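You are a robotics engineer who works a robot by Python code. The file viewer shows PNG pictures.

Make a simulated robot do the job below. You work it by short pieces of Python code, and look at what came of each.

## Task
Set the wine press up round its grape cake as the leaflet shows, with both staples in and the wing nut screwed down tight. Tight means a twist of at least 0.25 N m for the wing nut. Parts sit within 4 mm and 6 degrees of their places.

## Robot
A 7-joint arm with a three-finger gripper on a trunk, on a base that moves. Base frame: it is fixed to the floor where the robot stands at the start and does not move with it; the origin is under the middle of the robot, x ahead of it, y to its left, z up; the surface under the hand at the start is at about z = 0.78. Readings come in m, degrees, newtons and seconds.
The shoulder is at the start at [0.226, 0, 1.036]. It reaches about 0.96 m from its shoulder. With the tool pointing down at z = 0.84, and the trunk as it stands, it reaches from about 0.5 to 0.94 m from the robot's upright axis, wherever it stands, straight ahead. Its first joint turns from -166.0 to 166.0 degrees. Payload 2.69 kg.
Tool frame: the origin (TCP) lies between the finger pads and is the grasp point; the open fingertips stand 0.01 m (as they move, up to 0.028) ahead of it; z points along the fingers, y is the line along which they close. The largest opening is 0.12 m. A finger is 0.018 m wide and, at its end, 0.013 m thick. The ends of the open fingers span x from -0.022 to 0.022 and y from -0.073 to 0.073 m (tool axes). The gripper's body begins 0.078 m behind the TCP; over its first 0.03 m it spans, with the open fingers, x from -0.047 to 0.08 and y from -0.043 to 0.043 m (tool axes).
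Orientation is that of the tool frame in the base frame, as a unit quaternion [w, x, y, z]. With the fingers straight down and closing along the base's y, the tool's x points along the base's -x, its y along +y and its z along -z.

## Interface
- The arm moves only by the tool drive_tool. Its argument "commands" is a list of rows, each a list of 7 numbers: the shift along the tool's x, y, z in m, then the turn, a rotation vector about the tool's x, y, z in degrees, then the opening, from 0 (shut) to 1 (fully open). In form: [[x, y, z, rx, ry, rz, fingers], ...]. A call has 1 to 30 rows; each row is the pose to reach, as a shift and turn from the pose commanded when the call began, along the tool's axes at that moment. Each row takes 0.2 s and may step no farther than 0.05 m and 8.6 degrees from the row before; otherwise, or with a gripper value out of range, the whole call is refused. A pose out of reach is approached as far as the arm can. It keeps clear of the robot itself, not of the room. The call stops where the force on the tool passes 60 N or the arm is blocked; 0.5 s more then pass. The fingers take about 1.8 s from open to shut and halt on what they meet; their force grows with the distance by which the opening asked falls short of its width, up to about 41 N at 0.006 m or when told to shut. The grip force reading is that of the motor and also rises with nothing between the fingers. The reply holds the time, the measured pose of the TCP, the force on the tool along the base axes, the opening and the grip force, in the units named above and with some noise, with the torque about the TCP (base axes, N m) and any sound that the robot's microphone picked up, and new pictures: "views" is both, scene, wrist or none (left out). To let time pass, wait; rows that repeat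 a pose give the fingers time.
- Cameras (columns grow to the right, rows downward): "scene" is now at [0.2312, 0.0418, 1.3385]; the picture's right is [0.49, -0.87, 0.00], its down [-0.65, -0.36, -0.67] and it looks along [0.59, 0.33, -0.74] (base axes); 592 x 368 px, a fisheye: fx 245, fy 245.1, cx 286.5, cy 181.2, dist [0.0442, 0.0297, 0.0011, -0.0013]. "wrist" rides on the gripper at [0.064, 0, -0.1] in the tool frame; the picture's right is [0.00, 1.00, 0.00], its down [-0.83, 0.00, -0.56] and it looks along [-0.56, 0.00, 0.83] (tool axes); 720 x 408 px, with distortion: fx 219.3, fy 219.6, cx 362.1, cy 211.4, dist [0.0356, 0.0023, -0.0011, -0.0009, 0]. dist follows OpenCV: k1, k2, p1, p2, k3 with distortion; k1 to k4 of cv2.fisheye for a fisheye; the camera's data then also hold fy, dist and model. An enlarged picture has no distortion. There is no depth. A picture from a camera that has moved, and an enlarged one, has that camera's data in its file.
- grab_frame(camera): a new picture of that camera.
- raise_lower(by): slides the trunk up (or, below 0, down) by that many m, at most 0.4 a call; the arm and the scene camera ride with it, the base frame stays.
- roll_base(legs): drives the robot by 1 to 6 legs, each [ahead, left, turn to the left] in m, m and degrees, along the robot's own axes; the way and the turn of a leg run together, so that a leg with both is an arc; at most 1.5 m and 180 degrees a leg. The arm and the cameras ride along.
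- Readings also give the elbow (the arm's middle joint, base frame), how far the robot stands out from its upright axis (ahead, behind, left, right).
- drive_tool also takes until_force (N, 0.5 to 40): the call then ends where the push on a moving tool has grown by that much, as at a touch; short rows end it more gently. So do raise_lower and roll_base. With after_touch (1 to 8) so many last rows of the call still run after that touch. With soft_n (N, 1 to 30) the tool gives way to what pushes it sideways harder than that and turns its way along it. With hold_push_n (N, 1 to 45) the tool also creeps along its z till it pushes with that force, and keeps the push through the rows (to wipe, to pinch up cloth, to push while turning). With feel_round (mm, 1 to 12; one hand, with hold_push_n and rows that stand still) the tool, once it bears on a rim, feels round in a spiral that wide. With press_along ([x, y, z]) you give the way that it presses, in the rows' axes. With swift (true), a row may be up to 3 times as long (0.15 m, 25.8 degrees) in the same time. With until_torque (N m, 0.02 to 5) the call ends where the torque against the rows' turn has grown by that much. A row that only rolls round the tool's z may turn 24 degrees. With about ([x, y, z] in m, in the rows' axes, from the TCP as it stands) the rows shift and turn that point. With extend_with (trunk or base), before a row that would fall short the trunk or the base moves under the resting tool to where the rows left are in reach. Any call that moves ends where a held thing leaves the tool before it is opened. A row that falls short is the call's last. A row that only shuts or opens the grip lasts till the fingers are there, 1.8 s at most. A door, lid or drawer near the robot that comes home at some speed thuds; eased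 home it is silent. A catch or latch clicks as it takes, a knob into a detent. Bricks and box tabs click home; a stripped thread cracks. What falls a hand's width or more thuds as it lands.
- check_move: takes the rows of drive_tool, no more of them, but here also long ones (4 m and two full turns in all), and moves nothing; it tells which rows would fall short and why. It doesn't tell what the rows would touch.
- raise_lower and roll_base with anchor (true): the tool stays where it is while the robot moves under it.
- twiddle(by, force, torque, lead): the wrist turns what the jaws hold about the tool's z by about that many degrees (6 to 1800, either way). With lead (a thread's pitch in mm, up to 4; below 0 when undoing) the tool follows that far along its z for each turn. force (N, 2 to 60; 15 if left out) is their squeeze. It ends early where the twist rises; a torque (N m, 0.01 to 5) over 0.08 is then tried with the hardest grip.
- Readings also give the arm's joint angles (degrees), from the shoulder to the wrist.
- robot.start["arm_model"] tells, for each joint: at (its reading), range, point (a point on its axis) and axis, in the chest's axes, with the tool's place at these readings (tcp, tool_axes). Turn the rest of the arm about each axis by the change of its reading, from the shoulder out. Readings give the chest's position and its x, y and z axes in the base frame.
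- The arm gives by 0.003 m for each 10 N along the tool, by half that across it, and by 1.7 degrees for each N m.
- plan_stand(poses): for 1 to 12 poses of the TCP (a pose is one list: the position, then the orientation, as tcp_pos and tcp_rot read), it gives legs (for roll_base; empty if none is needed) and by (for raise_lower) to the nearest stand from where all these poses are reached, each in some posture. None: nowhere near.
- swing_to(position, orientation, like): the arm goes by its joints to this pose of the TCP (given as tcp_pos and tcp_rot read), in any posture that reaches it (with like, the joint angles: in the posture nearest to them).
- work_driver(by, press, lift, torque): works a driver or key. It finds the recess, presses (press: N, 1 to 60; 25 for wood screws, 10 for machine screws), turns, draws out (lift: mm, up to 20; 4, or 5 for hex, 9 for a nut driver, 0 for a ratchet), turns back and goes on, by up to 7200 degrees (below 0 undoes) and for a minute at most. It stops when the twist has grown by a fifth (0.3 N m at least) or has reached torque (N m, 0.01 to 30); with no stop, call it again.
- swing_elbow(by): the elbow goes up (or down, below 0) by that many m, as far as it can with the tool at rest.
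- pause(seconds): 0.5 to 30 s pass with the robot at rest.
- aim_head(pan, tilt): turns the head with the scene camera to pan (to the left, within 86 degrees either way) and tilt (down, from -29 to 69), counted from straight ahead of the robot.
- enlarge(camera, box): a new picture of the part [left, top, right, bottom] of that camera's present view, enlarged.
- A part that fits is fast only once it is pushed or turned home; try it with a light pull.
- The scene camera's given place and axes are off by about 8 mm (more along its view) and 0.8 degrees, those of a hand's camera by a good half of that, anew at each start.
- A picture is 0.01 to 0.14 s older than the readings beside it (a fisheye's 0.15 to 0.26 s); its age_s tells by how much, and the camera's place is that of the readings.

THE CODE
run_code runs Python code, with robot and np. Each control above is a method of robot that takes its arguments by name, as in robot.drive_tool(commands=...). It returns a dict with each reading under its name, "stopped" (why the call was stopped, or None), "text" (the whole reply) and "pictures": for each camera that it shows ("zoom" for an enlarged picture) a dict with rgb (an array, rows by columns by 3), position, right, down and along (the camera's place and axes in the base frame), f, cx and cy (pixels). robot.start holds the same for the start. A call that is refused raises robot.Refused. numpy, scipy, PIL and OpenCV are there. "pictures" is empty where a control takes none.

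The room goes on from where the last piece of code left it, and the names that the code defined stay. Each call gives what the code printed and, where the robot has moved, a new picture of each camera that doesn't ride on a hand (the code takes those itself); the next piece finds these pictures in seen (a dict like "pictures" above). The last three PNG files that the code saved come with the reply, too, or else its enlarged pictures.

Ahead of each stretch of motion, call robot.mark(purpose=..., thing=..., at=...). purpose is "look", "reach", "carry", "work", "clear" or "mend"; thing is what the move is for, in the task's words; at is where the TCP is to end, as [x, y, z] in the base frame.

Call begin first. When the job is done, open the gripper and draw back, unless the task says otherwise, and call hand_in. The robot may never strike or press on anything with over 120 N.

Request:
begin()

```text
The code runs in /workdir/runs/start0.
time: 0.0
tcp_pos: [0.5214, -0.1104, 1.0973]
tcp_rot: [0.001, 0.0, 1.0, 0.0]
force: [-0.4, -0.8, 0.3]
ft_torque: [0.0, 0.01, -0.01]
grip_width: 0.1202
gripper_force: 0.1
joint angles: [83.5, 107.1, -49.4, 117.5, -52.9, 114.6, -131.1]
elbow: [0.2928, -0.3296, 1.1671]
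trunk travel left (down, up): [-0.613, 0.0]
robot x, y, heading: [-0.0028, 0.0014, -0.1]
stands out: [0.573, 0.306, 0.306, 0.404]
chest position: [0.1251, 0.0, 1.0373]
chest axes: [[1.0, 0.0, 0.0], [0.0, 1.0, 0.0], [0.0, 0.0, 1.0]]
head pan, tilt: [29.1, 47.8]
at 0 s; pictures: scene
```

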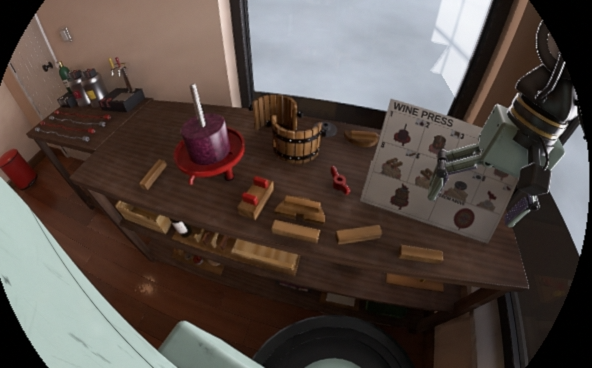

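```python
from PIL import Image
print(robot.start.keys())
print(robot.start['arm_model'])
def sv(p,n):
    Image.fromarray(p['rgb']).save(n)
r=robot.enlarge(camera='scene',box=[350,90,530,250]); z=r['pictures']['zoom']; print(r['text']); print({k:v for k,v in z.items() if k!='rgb'}, z['rgb'].shape); sv(z,'a.png')
r=robot.enlarge(camera='scene',box=[130,70,390,250]); z=r['pictures']['zoom']; sv(z,'b.png')
r=robot.grab_frame(camera='wrist'); z=r['pictures']['wrist']; sv(z,'c.png');print({k:v for k,v in z.items() if k!='rgb'})
```

```text
dict_keys(['stopped', 'text', 'time', 'tcp_pos', 'tcp_rot', 'force', 'ft_torque', 'grip_width', 'gripper_force', 'joint angles', 'elbow', 'trunk travel left (down, up)', 'robot x, y, heading', 'stands out', 'chest position', 'chest axes', 'head pan, tilt', 'pictures', 'arm_model'])
{'at': [83.46, 107.12, -49.35, 117.52, -52.87, 114.57, -131.14], 'range': [[-164.0, 164.0], [-66.0, 124.0], [-147.0, 147.0], [2.0, 147.0], [-164.0, 164.0], [-115.0, 115.0], [-172.0, 172.0]], 'point': [[0.1, 0.0, 0.1], [0.1, 0.0, 0.0], [0.1118, -0.1025, 0.0318], [0.165, -0.332, 0.1279], [0.2493, -0.2784, 0.1952], [0.3959, -0.1109, 0.2971], [0.3959, -0.1109, 0.2271]], 'axis': [[0.0, 0.0, -1.0], [-0.9935, -0.1139, 0.0], [0.1088, -0.9495, 0.2944], [-0.6726, 0.1477, 0.7251], [0.5988, 0.6843, 0.4161], [-0.7526, 0.6585, 0.0001], [0.0, 0.0002, -1.0]], 'slides': [False, False, False, False, False, False, False], 'tcp': [0.3959, -0.1108, 0.0617], 'tool_axes': [[-1.0, 0.0008, 0.0], [0.0008, 1.0, 0.0002], [0.0, 0.0002, -1.0]]}
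2.08 times; it has an f, cx and cy of its own
{'position': array([0.2312, 0.0418, 1.3385]), 'right': array([ 0.486 , -0.8739,  0.    ]), 'down': array([-0.6471, -0.3599, -0.6721]), 'along': array([ 0.5874,  0.3267, -0.7404]), 'f': 509.0, 'cx': -134.6, 'cy': 331.4, 'age_s': 0.212} (592, 592, 3)
{'position': array([ 0.4575, -0.1114,  1.1959]), 'right': array([-4.e-03,  1.e+00,  7.e-04]), 'down': array([0.8316, 0.0029, 0.5555]), 'along': array([ 0.5555,  0.0028, -0.8316]), 'f': 219.3, 'cx': 362.1, 'cy': 211.4, 'fy': 219.6, 'dist': array([ 0.0356,  0.0023, -0.0011, -0.0009,  0.    ]), 'model': 'radial', 'age_s': 0.027}
at 0 s; pictures: a.png, b.png, c.png
```

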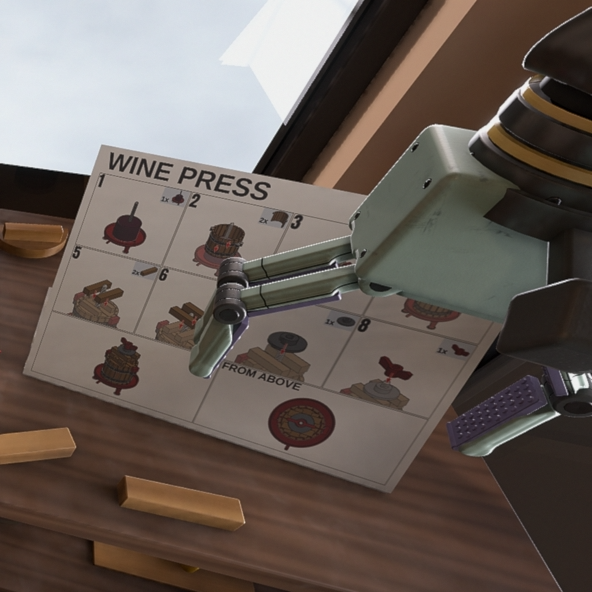

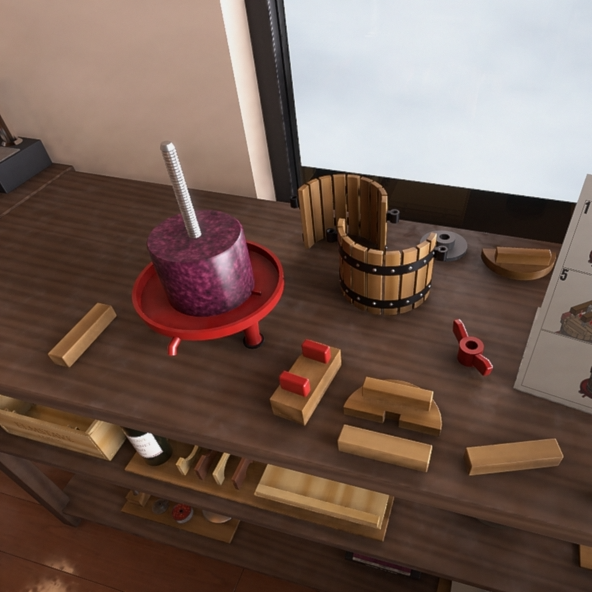

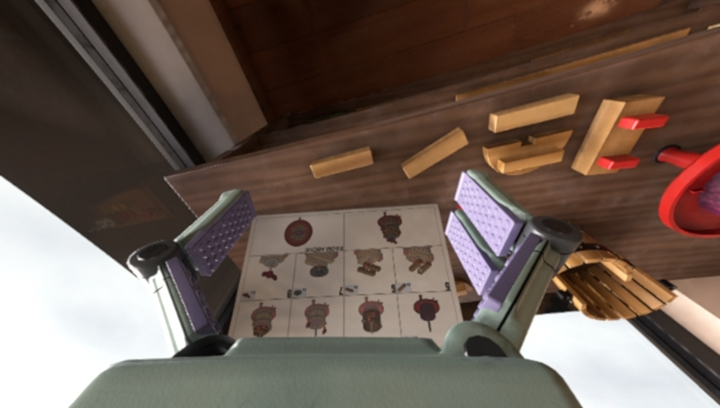

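```python
def zoom(cam,box,n=None,rot=False,scale=None):
    r=robot.enlarge(camera=cam,box=box); z=r['pictures']['zoom']
    if n:
        im=Image.fromarray(z['rgb'])
        if rot: im=im.rotate(180)
        if scale: im=im.resize((int(im.width*scale),int(im.height*scale)),Image.LANCZOS)
        im.save(n)
    print(r['text'], z['rgb'].shape)
    return z
zoom('wrist',[340,245,460,345],'a.png',True,1.5)
zoom('wrist',[230,245,350,345],'b.png',True,1.5)
zoom('wrist',[260,190,430,270],'c.png',True,1.5);
```

```text
4.18 times; it has an f, cx and cy of its own (411, 720, 3)
4.17 times; it has an f, cx and cy of its own (411, 720, 3)
4.26 times; it has an f, cx and cy of its own (411, 720, 3)
at 0 s; pictures: a.png, b.png, c.png
```

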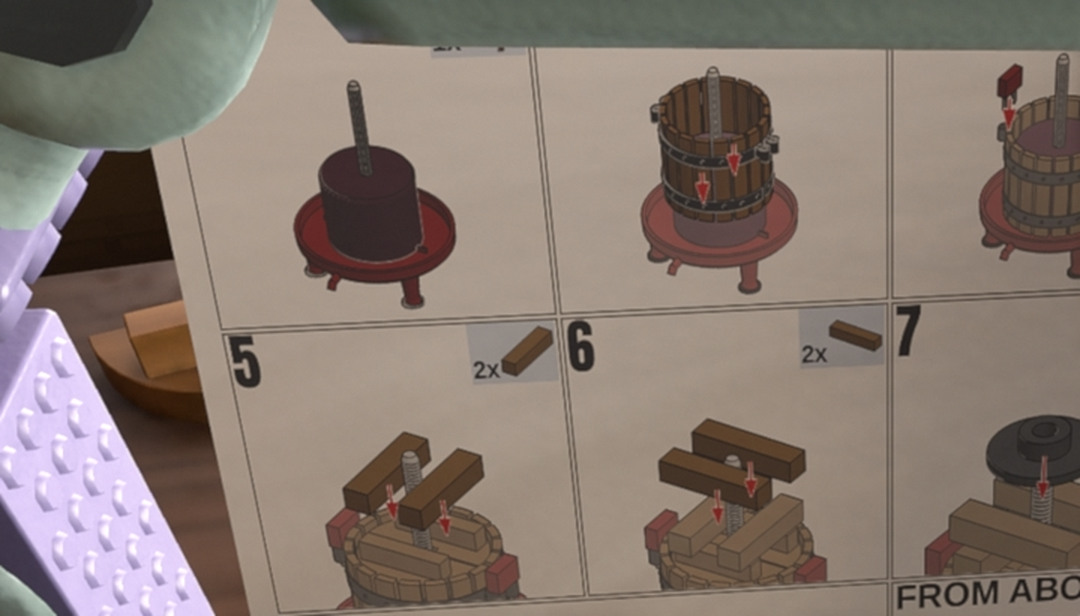

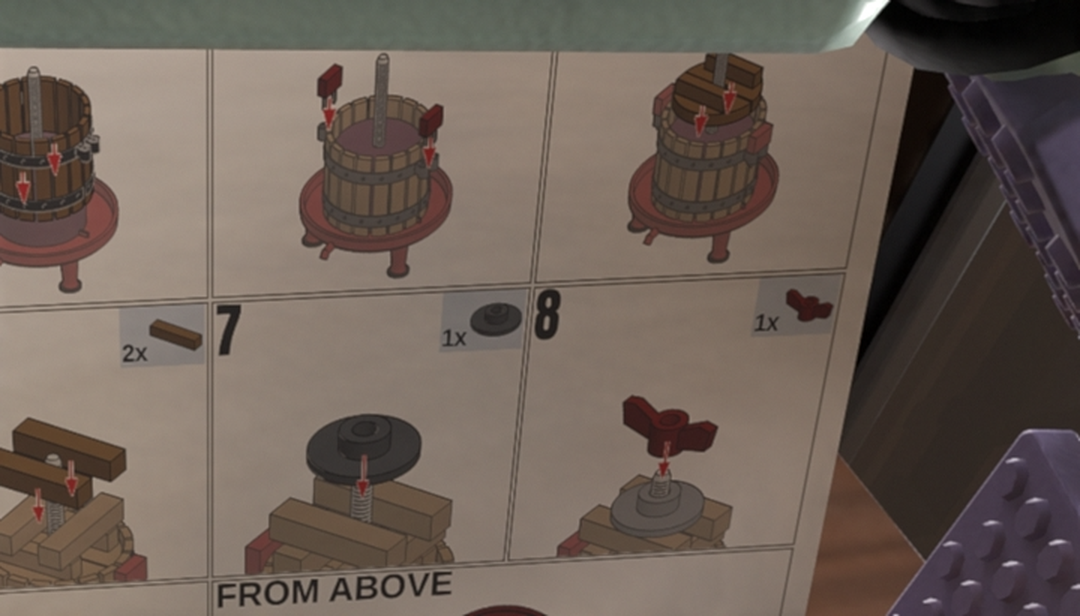

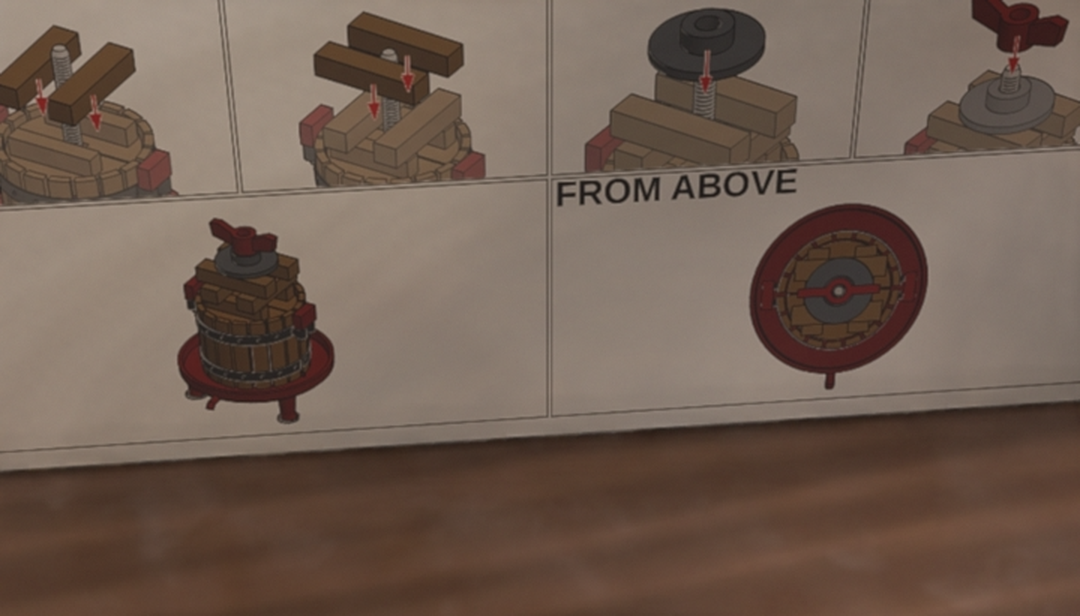

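```python
zoom('wrist',[278,215,318,249],'a.png',True,2)
zoom('wrist',[350,245,440,280],'b.png',True,2)
zoom('wrist',[370,208,410,246],'c.png',True,2);
```

```text
12.15 times; it has an f, cx and cy of its own (411, 720, 3)
8.03 times; it has an f, cx and cy of its own (411, 720, 3)
10.85 times; it has an f, cx and cy of its own (411, 720, 3)
at 0 s; pictures: a.png, b.png, c.png
```

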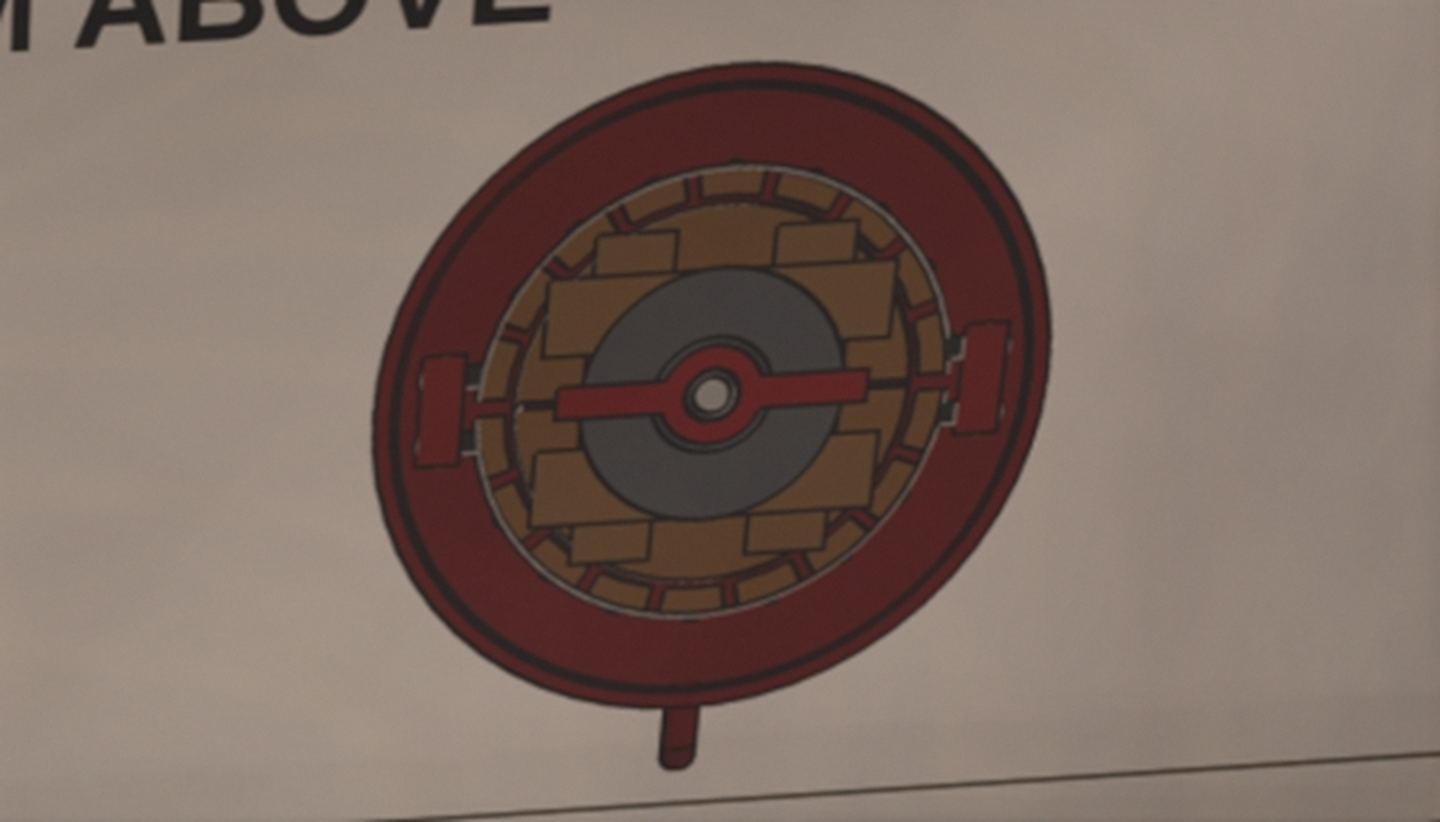

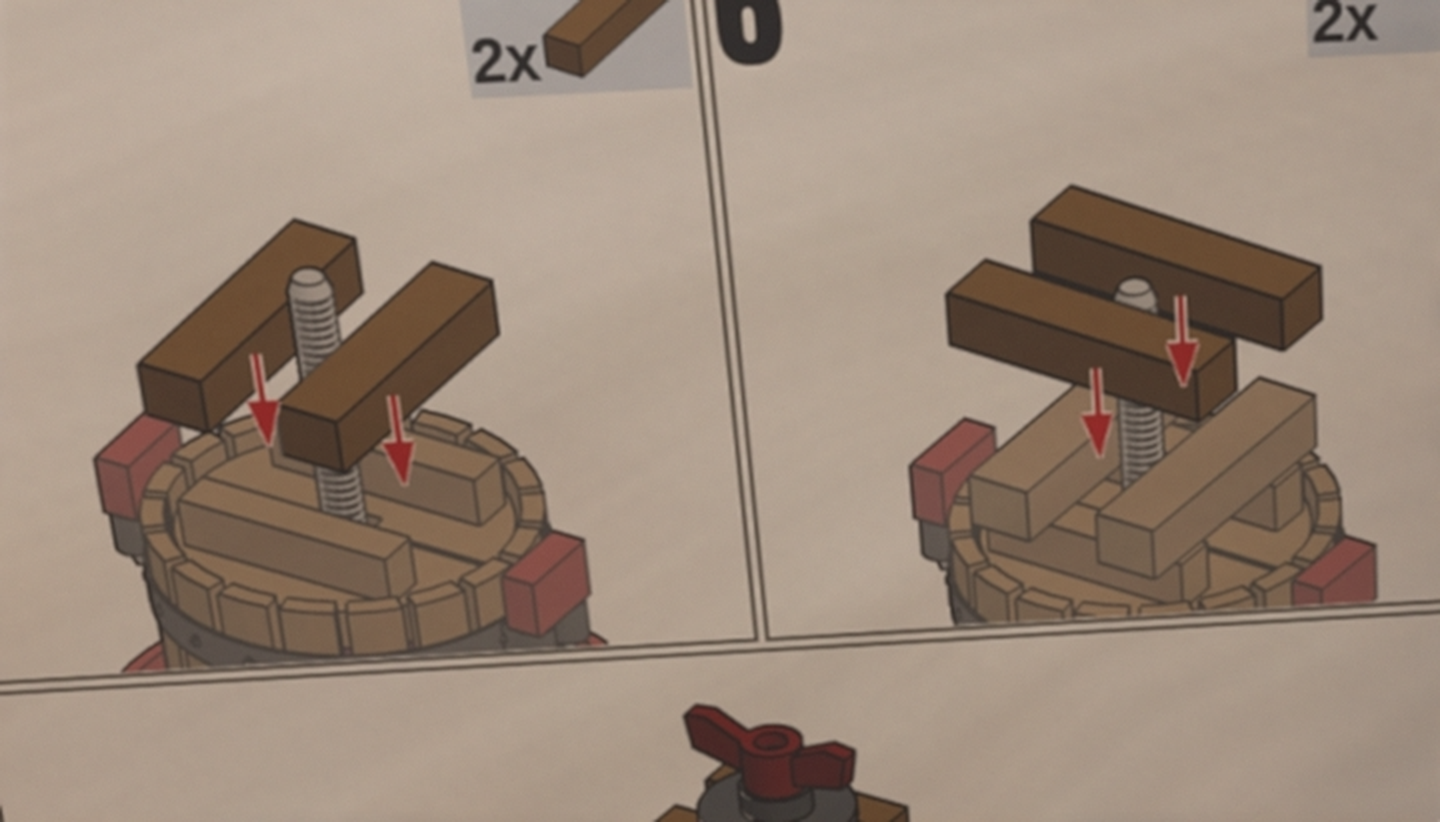

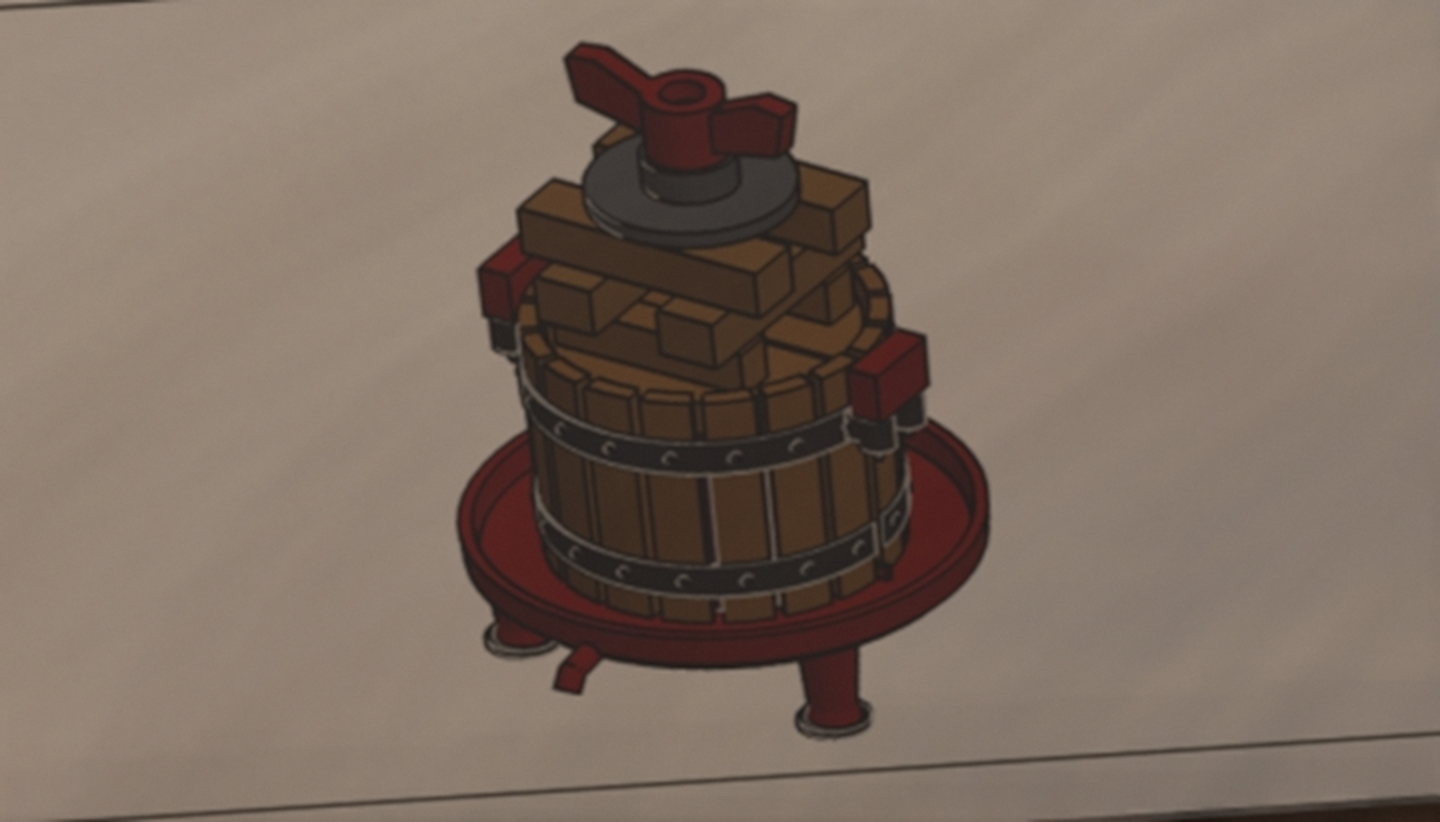

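```python
Z={}
Z['press']=zoom('scene',[160,80,260,190],'a.png',False,2)
Z['bask']=zoom('scene',[245,85,340,170],'b.png',False,2)
Z['stap']=zoom('scene',[232,170,332,250],'c.png',False,2);
```

```text
4.75 times; it has an f, cx and cy of its own (592, 592, 3)
5.89 times; it has an f, cx and cy of its own (592, 592, 3)
5.72 times; it has an f, cx and cy of its own (592, 592, 3)
at 0 s; pictures: a.png, b.png, c.png
```

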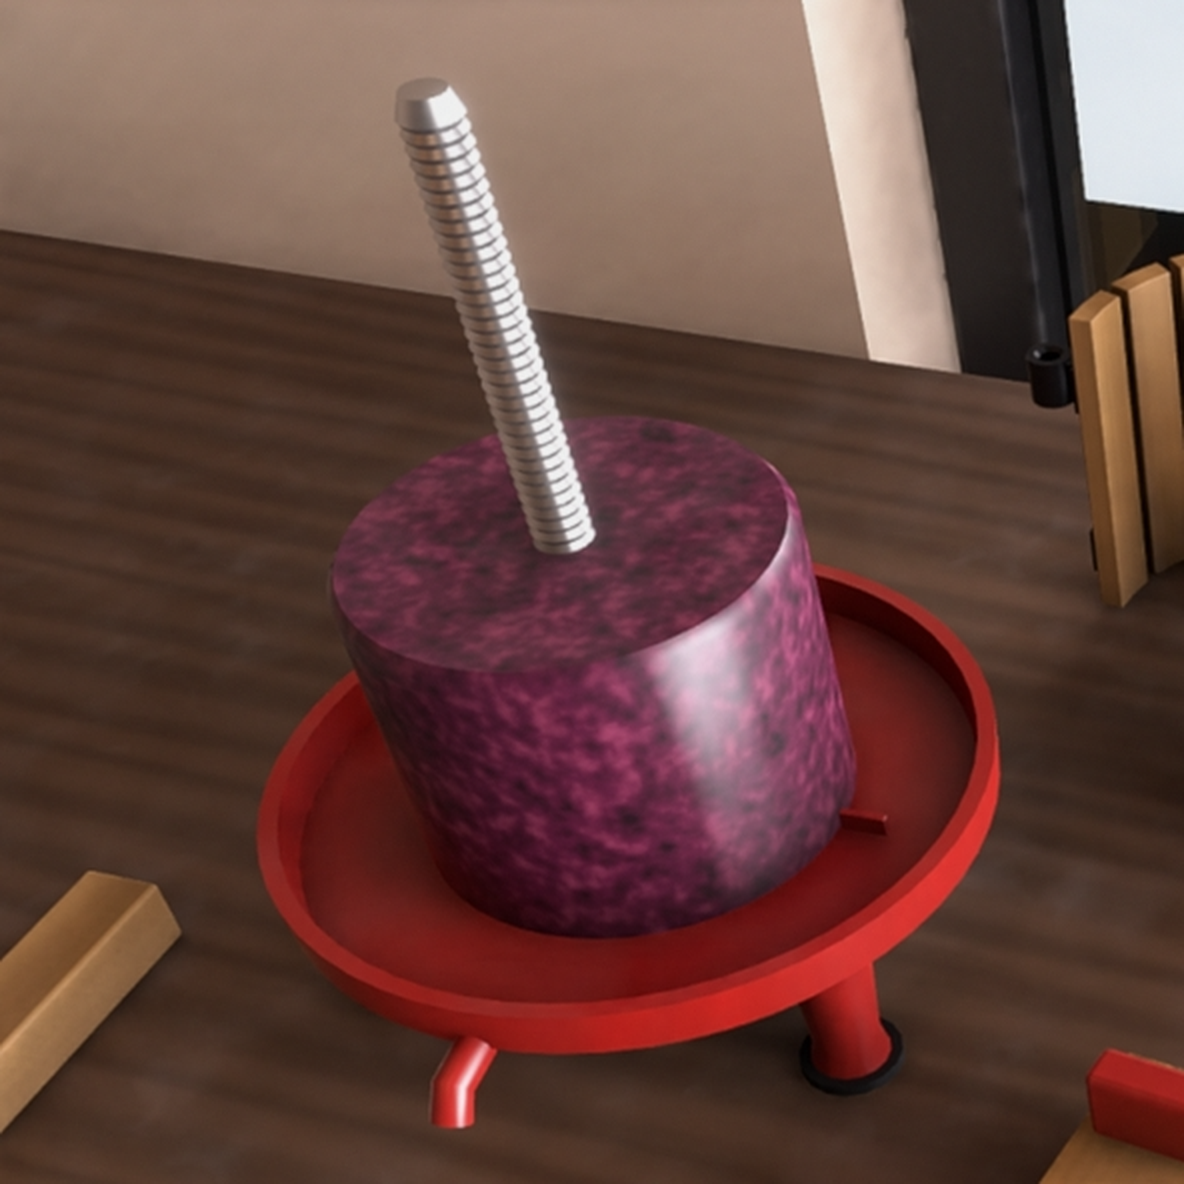

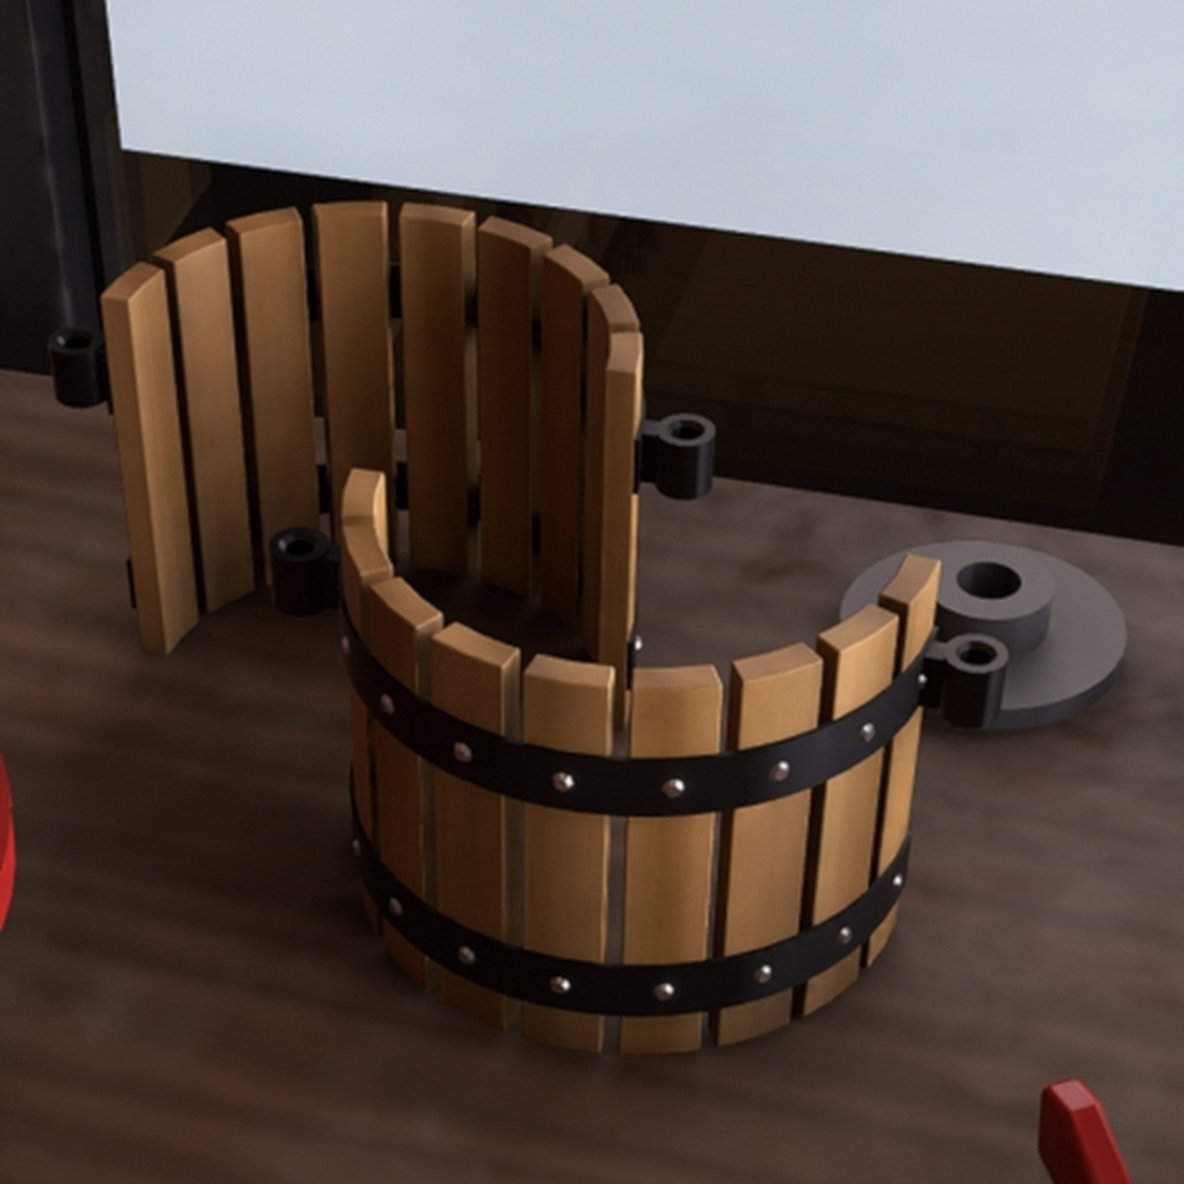

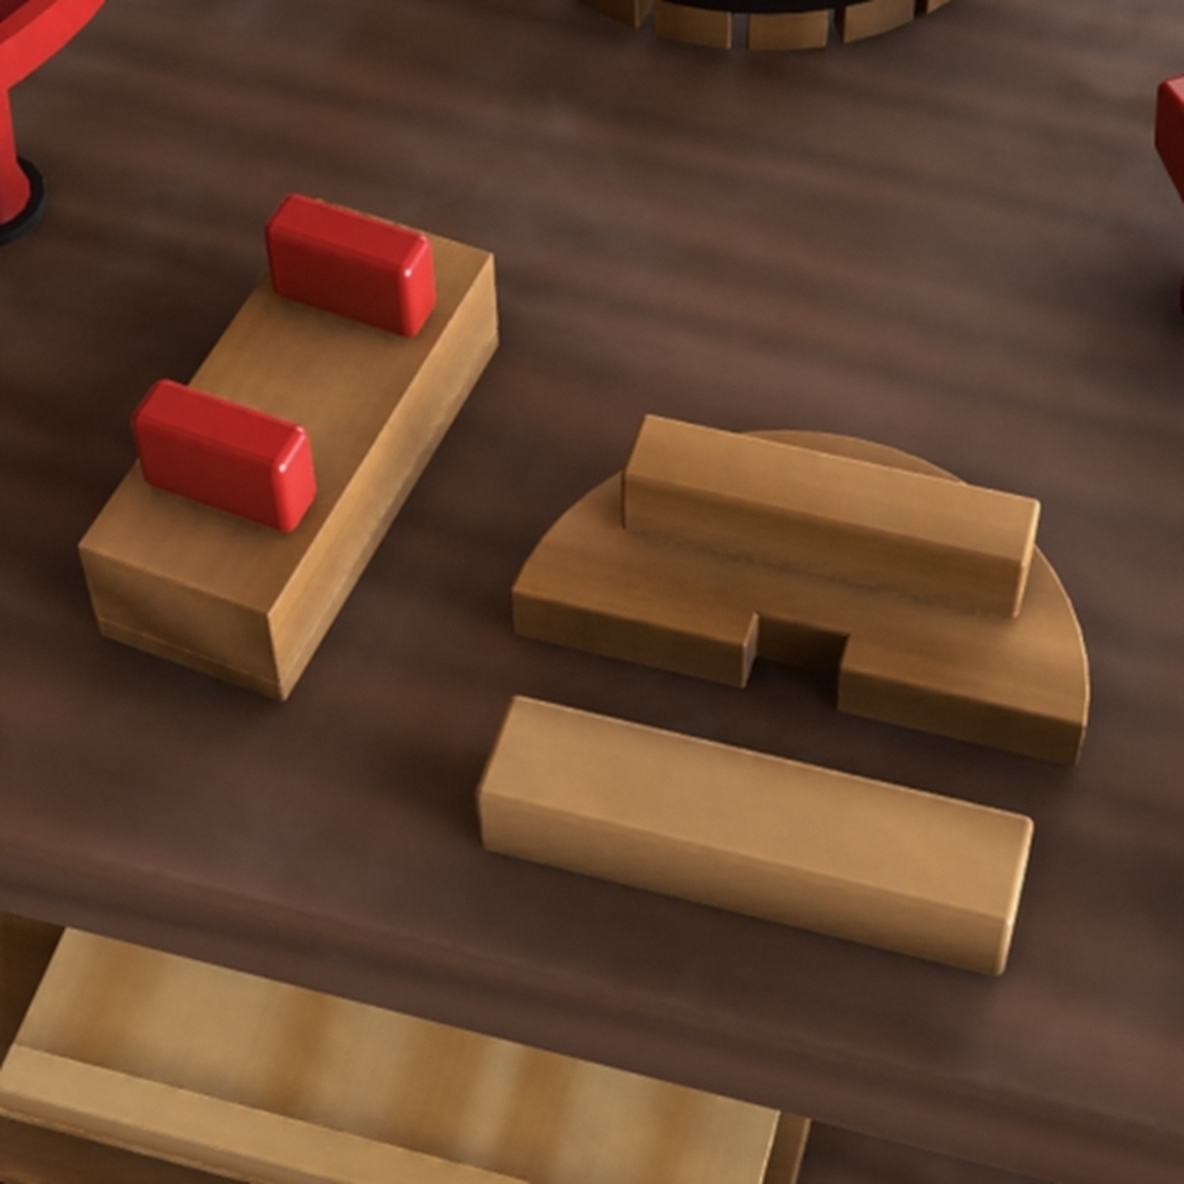

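```python
Z['nut']=zoom('scene',[305,115,395,205],'a.png',False,2)
Z['blk']=zoom('scene',[330,205,450,280],'b.png',False,2)
Z['w_stap']=zoom('wrist',[470,80,690,190],'c.png',False,2);
Z['blk4']=zoom('scene',[120,135,200,210])
Z['wide']=zoom('scene',[130,70,390,250])
```

```text
5.98 times; it has an f, cx and cy of its own (592, 592, 3)
3.88 times; it has an f, cx and cy of its own (592, 592, 3)
3.61 times; it has an f, cx and cy of its own (411, 720, 3)
5.71 times; it has an f, cx and cy of its own (592, 592, 3)
1.94 times; it has an f, cx and cy of its own (592, 592, 3)
at 0 s; pictures: a.png, b.png, c.png
```

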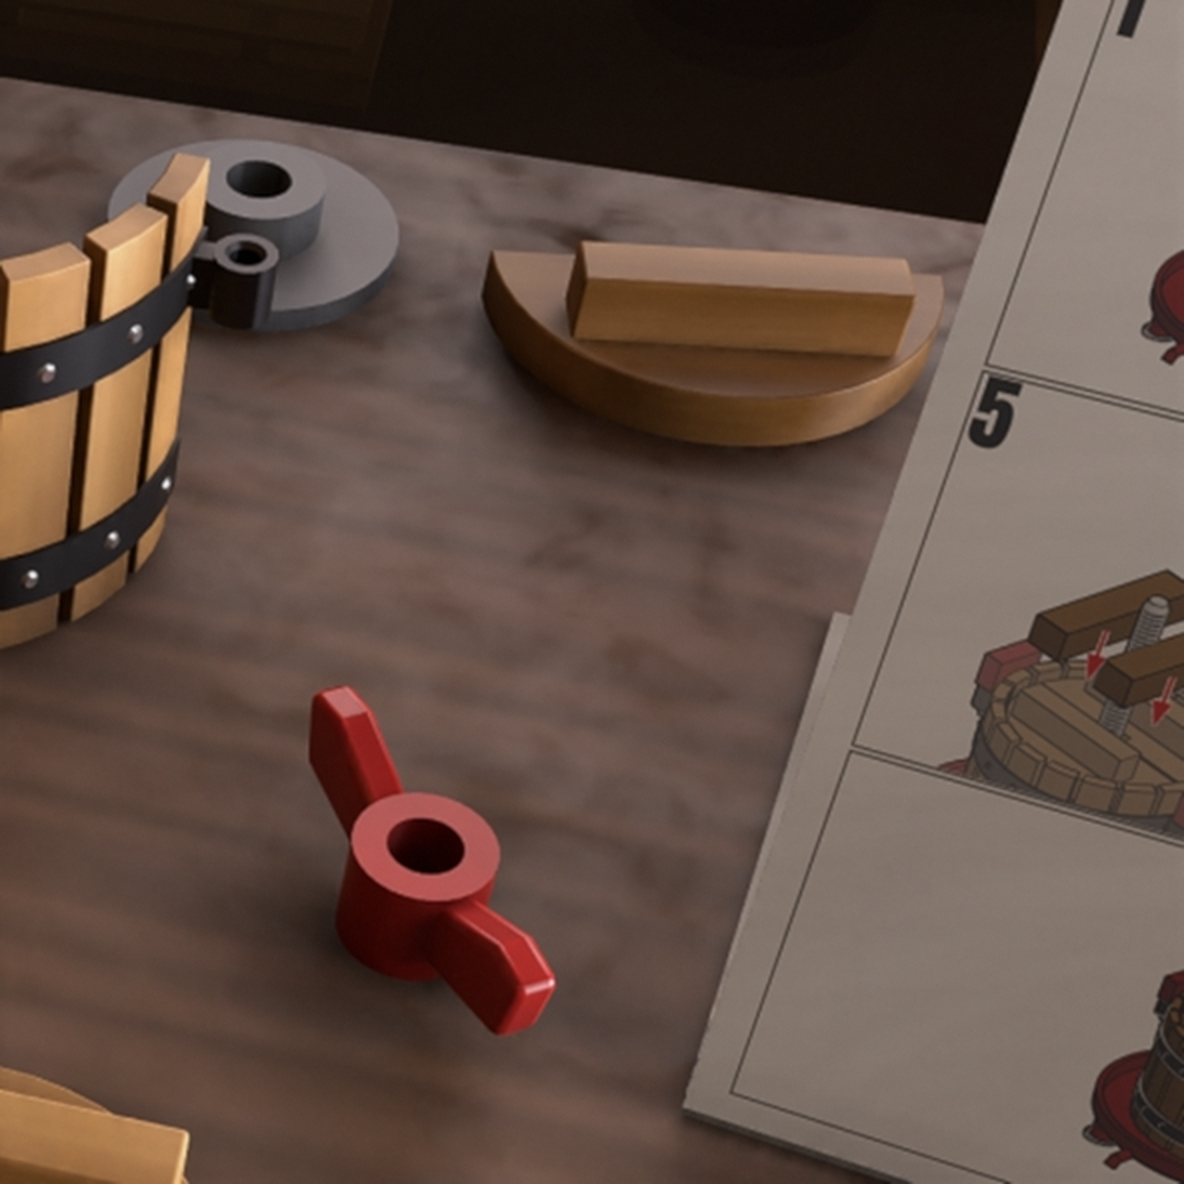

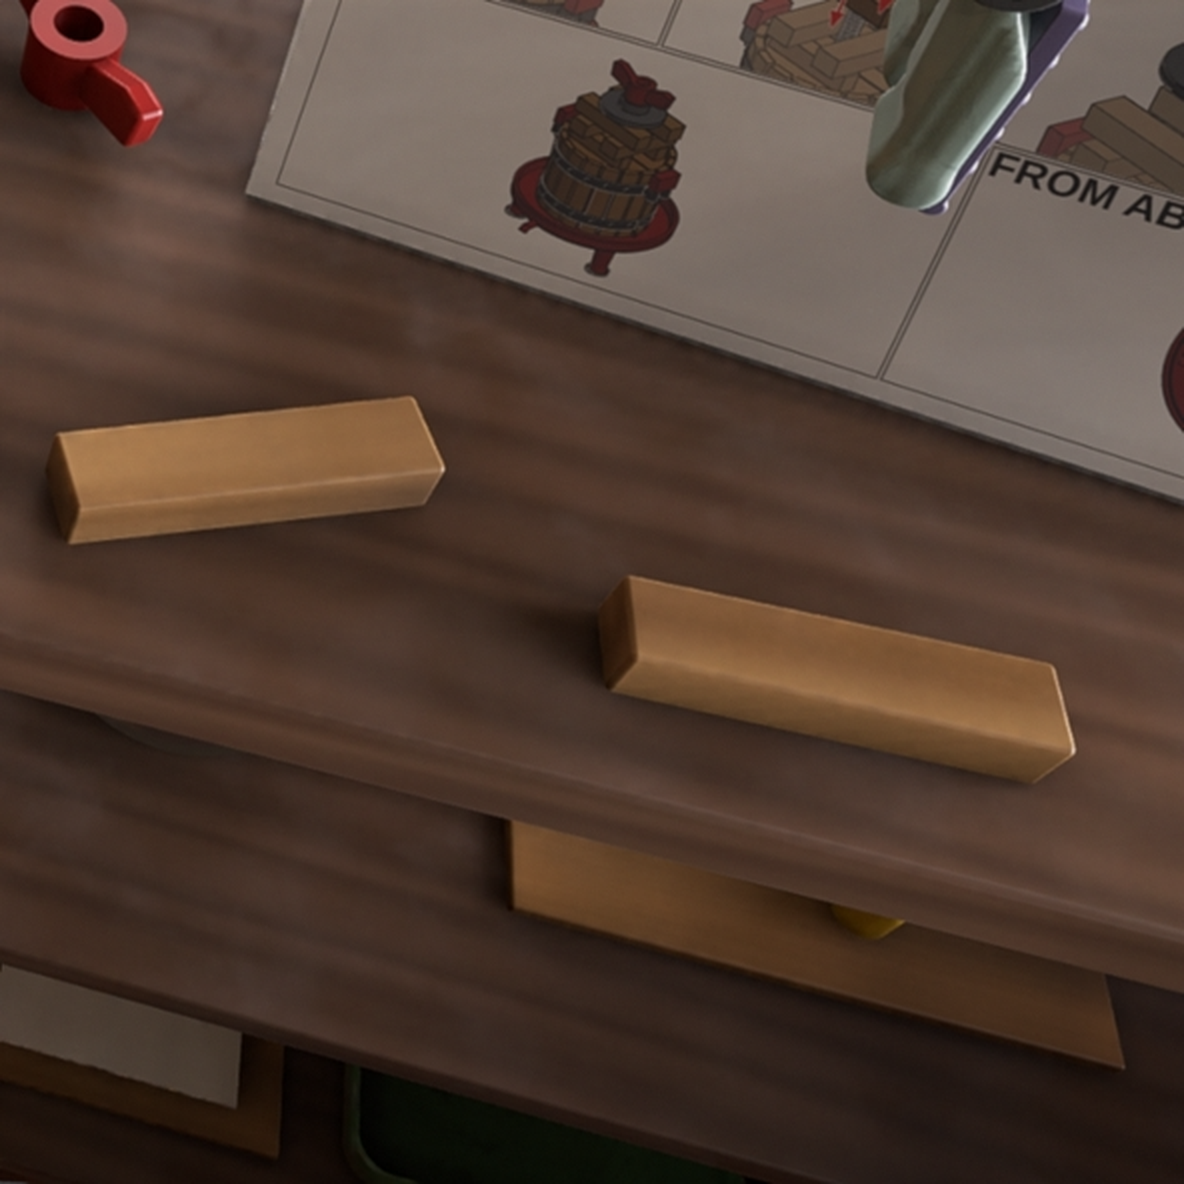

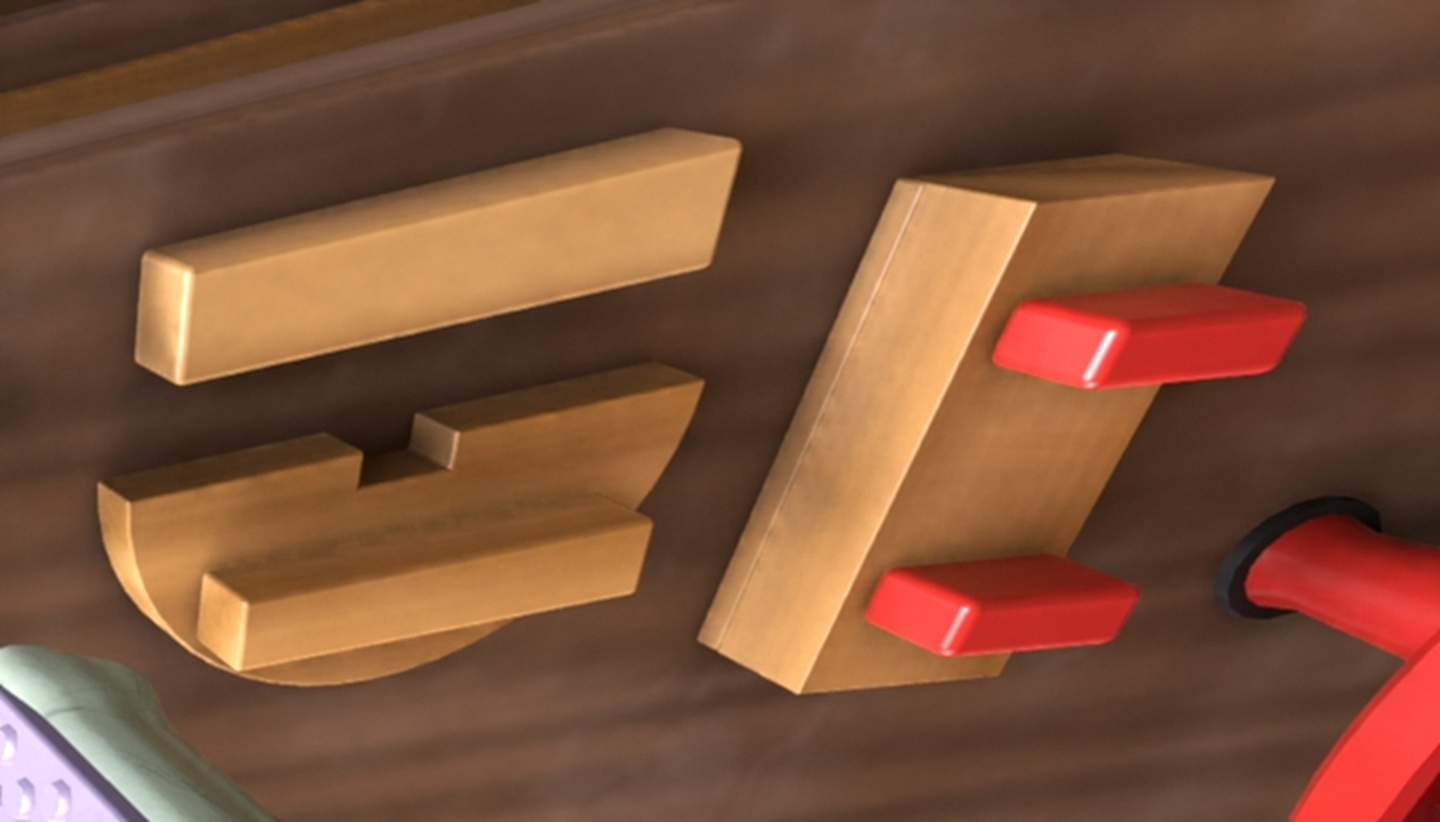

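```python
import cv2
from scipy.spatial.transform import Rotation as Rot
from scipy.optimize import least_squares
np.set_printoptions(precision=4,suppress=True,linewidth=160)
def camR(p): return np.stack([p['right'],p['down'],p['along']],1)
def ray(p,uv,s=2):
    u=(uv[0]+.5)/s-.5; v=(uv[1]+.5)/s-.5
    d=camR(p)@np.array([(u-p['cx'])/p['f'],(v-p['cy'])/p.get('fy',p['f']),1]); return np.array(p['position']),d/np.linalg.norm(d)
def onz(p,uv,z,s=2):
    o,d=ray(p,uv,s); return o+d*(z-o[2])/d[2]
def proj(p,X,s=2):
    c=(np.atleast_2d(X)-p['position'])@camR(p)
    uv=np.stack([c[:,0]/c[:,2]*p['f']+p['cx'],c[:,1]/c[:,2]*p.get('fy',p['f'])+p['cy']],1)
    return (uv+.5)*s-.5
def tri(rays):
    A=np.zeros((3,3));b=np.zeros(3)
    for o,d in rays:
        M=np.eye(3)-np.outer(d,d);A+=M;b+=M@o
    X=np.linalg.solve(A,b)
    return X,[float(np.linalg.norm(np.cross(X-o,d))) for o,d in rays]
pairs=[((80,546),(1275,178)),((269,614),(1035,204)),((494,254),(801,693)),((285,700),(899,180)),((498,343),(698,639)),((513,589),(704,381)),((741,651),(461,432)),((838,673),(362,453)),((1084,727),(131,502)),((647,414),(634,593)),((1040,500),(241,668)),((515,696),(710,266)),((1033,819),(180,385))]
for a,b in pairs: print(tri([ray(Z['stap'],a),ray(Z['w_stap'],b)]))
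for k in Z: print(k,{kk:v for kk,v in Z[k].items() if kk in('f','fy','cx','cy')})
print('foot',onz(Z['press'],(851,1055),.782))
print('half A bottom',onz(Z['bask'],(165,655),.78),onz(Z['bask'],(620,730),.78))
print('half B bottom',onz(Z['bask'],(612,1052),.78))
print('plate',onz(Z['nut'],(258,180),.8),'nut',onz(Z['nut'],(425,845),.805),'lid',onz(Z['nut'],(745,268),.81))
```

```text
(array([0.5101, 0.3503, 0.8013]), [0.0005563417178412105, 0.0005563417178412032])
(array([0.516 , 0.3006, 0.8003]), [0.00034034964305336494, 0.00034034964305348534])
(array([0.6368, 0.3126, 0.8017]), [0.0004347387741809448, 0.00043473877418101356])
(array([0.5158, 0.3001, 0.7651]), [0.0004723842460754312, 0.0004723842460752241])
(array([0.6371, 0.3133, 0.765 ]), [6.13477174689213e-05, 6.134771746869701e-05])
(array([0.5602, 0.2618, 0.782 ]), [0.00019192785869677977, 0.0001919278586967739])
(array([0.5731, 0.2064, 0.7801]), [0.0009765272309894052, 0.0009765272309893264])
(array([0.5789, 0.1834, 0.7795]), [0.0007961965892680861, 0.0007961965892680887])
(array([0.5917, 0.1261, 0.7817]), [0.0004933473015623095, 0.0004933473015622234])
(array([0.6079, 0.2513, 0.8041]), [0.00032506400278808483, 0.0003250640027881657])
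(array([0.6289, 0.1561, 0.8057]), [5.846284439837214e-05, 5.846284439821419e-05])
(array([0.5316, 0.244 , 0.7875]), [0.0005768120820908244, 0.000576812082090951])
(array([0.5601, 0.1257, 0.7873]), [0.0004695891728294187, 0.0004695891728293392])
press {'f': 1162.9, 'cx': 701.1, 'cy': 546.9}
bask {'f': 1442.0, 'cx': 257.5, 'cy': 629.1}
stap {'f': 1400.8, 'cx': 323.2, 'cy': 124.3}
nut {'f': 1466.1, 'cx': -111.4, 'cy': 434.3}
blk {'f': 950.1, 'cx': -170.9, 'cy': 18.9}
w_stap {'f': 791.8, 'cx': -381.8, 'cy': 472.2}
blk4 {'f': 1399.2, 'cx': 1104.1, 'cy': 354.0}
wide {'f': 476.0, 'cx': 366.3, 'cy': 348.6}
foot [0.5999 0.4541 0.782 ]
half A bottom [0.8494 0.5151 0.78  ] [0.886  0.3685 0.78  ]
half B bottom [0.7557 0.3026 0.78  ]
plate [0.9885 0.2897 0.8   ] nut [0.7394 0.1411 0.805 ] lid [1.0033 0.1402 0.81  ]
at 0 s; pictures: none, as the robot has not moved
```

```python
S0=robot.start['pictures']['scene']
print({k:v for k,v in S0.items() if k!='rgb'})
def fish_proj(p,X):
    c=(np.atleast_2d(X)-p['position'])@camR(p)
    r=np.hypot(c[:,0],c[:,1]); th=np.arctan2(r,c[:,2]); k=p['dist']
    td=th*(1+k[0]*th**2+k[1]*th**4+k[2]*th**6+k[3]*th**8)
    return np.stack([p['f']*td*c[:,0]/r+p['cx'],p['fy']*td*c[:,1]/r+p['cy']],1)
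def topview(p,z,x0,x1,y0,y1,res,fish=False,grid=0.1):
    xs=np.arange(x1,x0,-res); ys=np.arange(y1,y0,-res)
    XX,YY=np.meshgrid(xs,ys,indexing='ij')
    P=np.stack([XX.ravel(),YY.ravel(),np.full(XX.size,z)],1)
    uv=(fish_proj(p,P) if fish else proj(p,P,1)).astype(np.float32)
    im=cv2.remap(np.ascontiguousarray(p['rgb']),uv[:,0].reshape(XX.shape),uv[:,1].reshape(XX.shape),cv2.INTER_CUBIC)
    if grid:
        for gx in np.arange(np.ceil(x0/grid)*grid,x1,grid):
            r=int(round((x1-gx)/res)); cv2.line(im,(0,r),(im.shape[1],r),(0,255,0),1); cv2.putText(im,'%.2f'%gx,(2,r-2),0,.4,(255,255,0))
        for gy in np.arange(np.ceil(y0/grid)*grid,y1,grid):
            c=int(round((y1-gy)/res)); cv2.line(im,(c,0),(c,im.shape[0]),(0,255,0),1); cv2.putText(im,'%.2f'%gy,(c+2,12),0,.4,(255,255,0))
    return im
Image.fromarray(topview(S0,.77,0.2,1.25,-0.5,1.0,0.00125,True)).save('a.png')
AM=robot.start['arm_model']
q0=np.array(AM['at']);AX=np.array(AM['axis']);AX/=np.linalg.norm(AX,axis=1)[:,None];PT=np.array(AM['point']);RG=np.array(AM['range'])
def fk(q,full=False):
    R=np.eye(3);t=np.zeros(3);pts=[]
    for i in range(7):
        pts.append(R@PT[i]+t)
        Ri=Rot.from_rotvec(AX[i]*np.radians(q[i]-q0[i])).as_matrix()
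        t=t+R@(PT[i]-Ri@PT[i]);R=R@Ri
    p=R@np.array(AM['tcp'])+t; Rt=R@np.array(AM['tool_axes']).T
    return (p,Rt,pts) if full else (p,Rt)
print(fk(np.zeros(7),True))
for e in (2,10,20,60,147):
    p,R,pts=fk([0,0,0,e,0,0,0],True); print(e,np.linalg.norm(pts[5]-pts[1]))
```

```text
{'position': array([0.2312, 0.0418, 1.3385]), 'right': array([ 0.486 , -0.8739,  0.    ]), 'down': array([-0.6471, -0.3599, -0.6721]), 'along': array([ 0.5874,  0.3267, -0.7404]), 'f': 245.0, 'cx': 286.5, 'cy': 181.2, 'fy': 245.1, 'dist': array([ 0.0442,  0.0297,  0.0011, -0.0013]), 'model': 'fisheye', 'age_s': 0.212}
(array([ 0.1   ,  0.0001, -0.9553]), array([[-1.    , -0.0001,  0.0002],
       [-0.0001,  1.    , -0.0001],
       [-0.0002, -0.0001, -1.    ]]), [array([0.1, 0. , 0.1]), array([0.1, 0. , 0. ]), array([ 0.1  ,  0.   , -0.108]), array([ 0.1352,  0.    , -0.3599]), array([ 0.0999,  0.    , -0.4751]), array([ 0.0999,  0.    , -0.7199]), array([ 0.0999,  0.    , -0.7899])])
2 0.7210438354703704
10 0.7233324148234161
20 0.7212378382493759
60 0.658752063047559
147 0.2721257621107796
at 0 s; pictures: a.png
```

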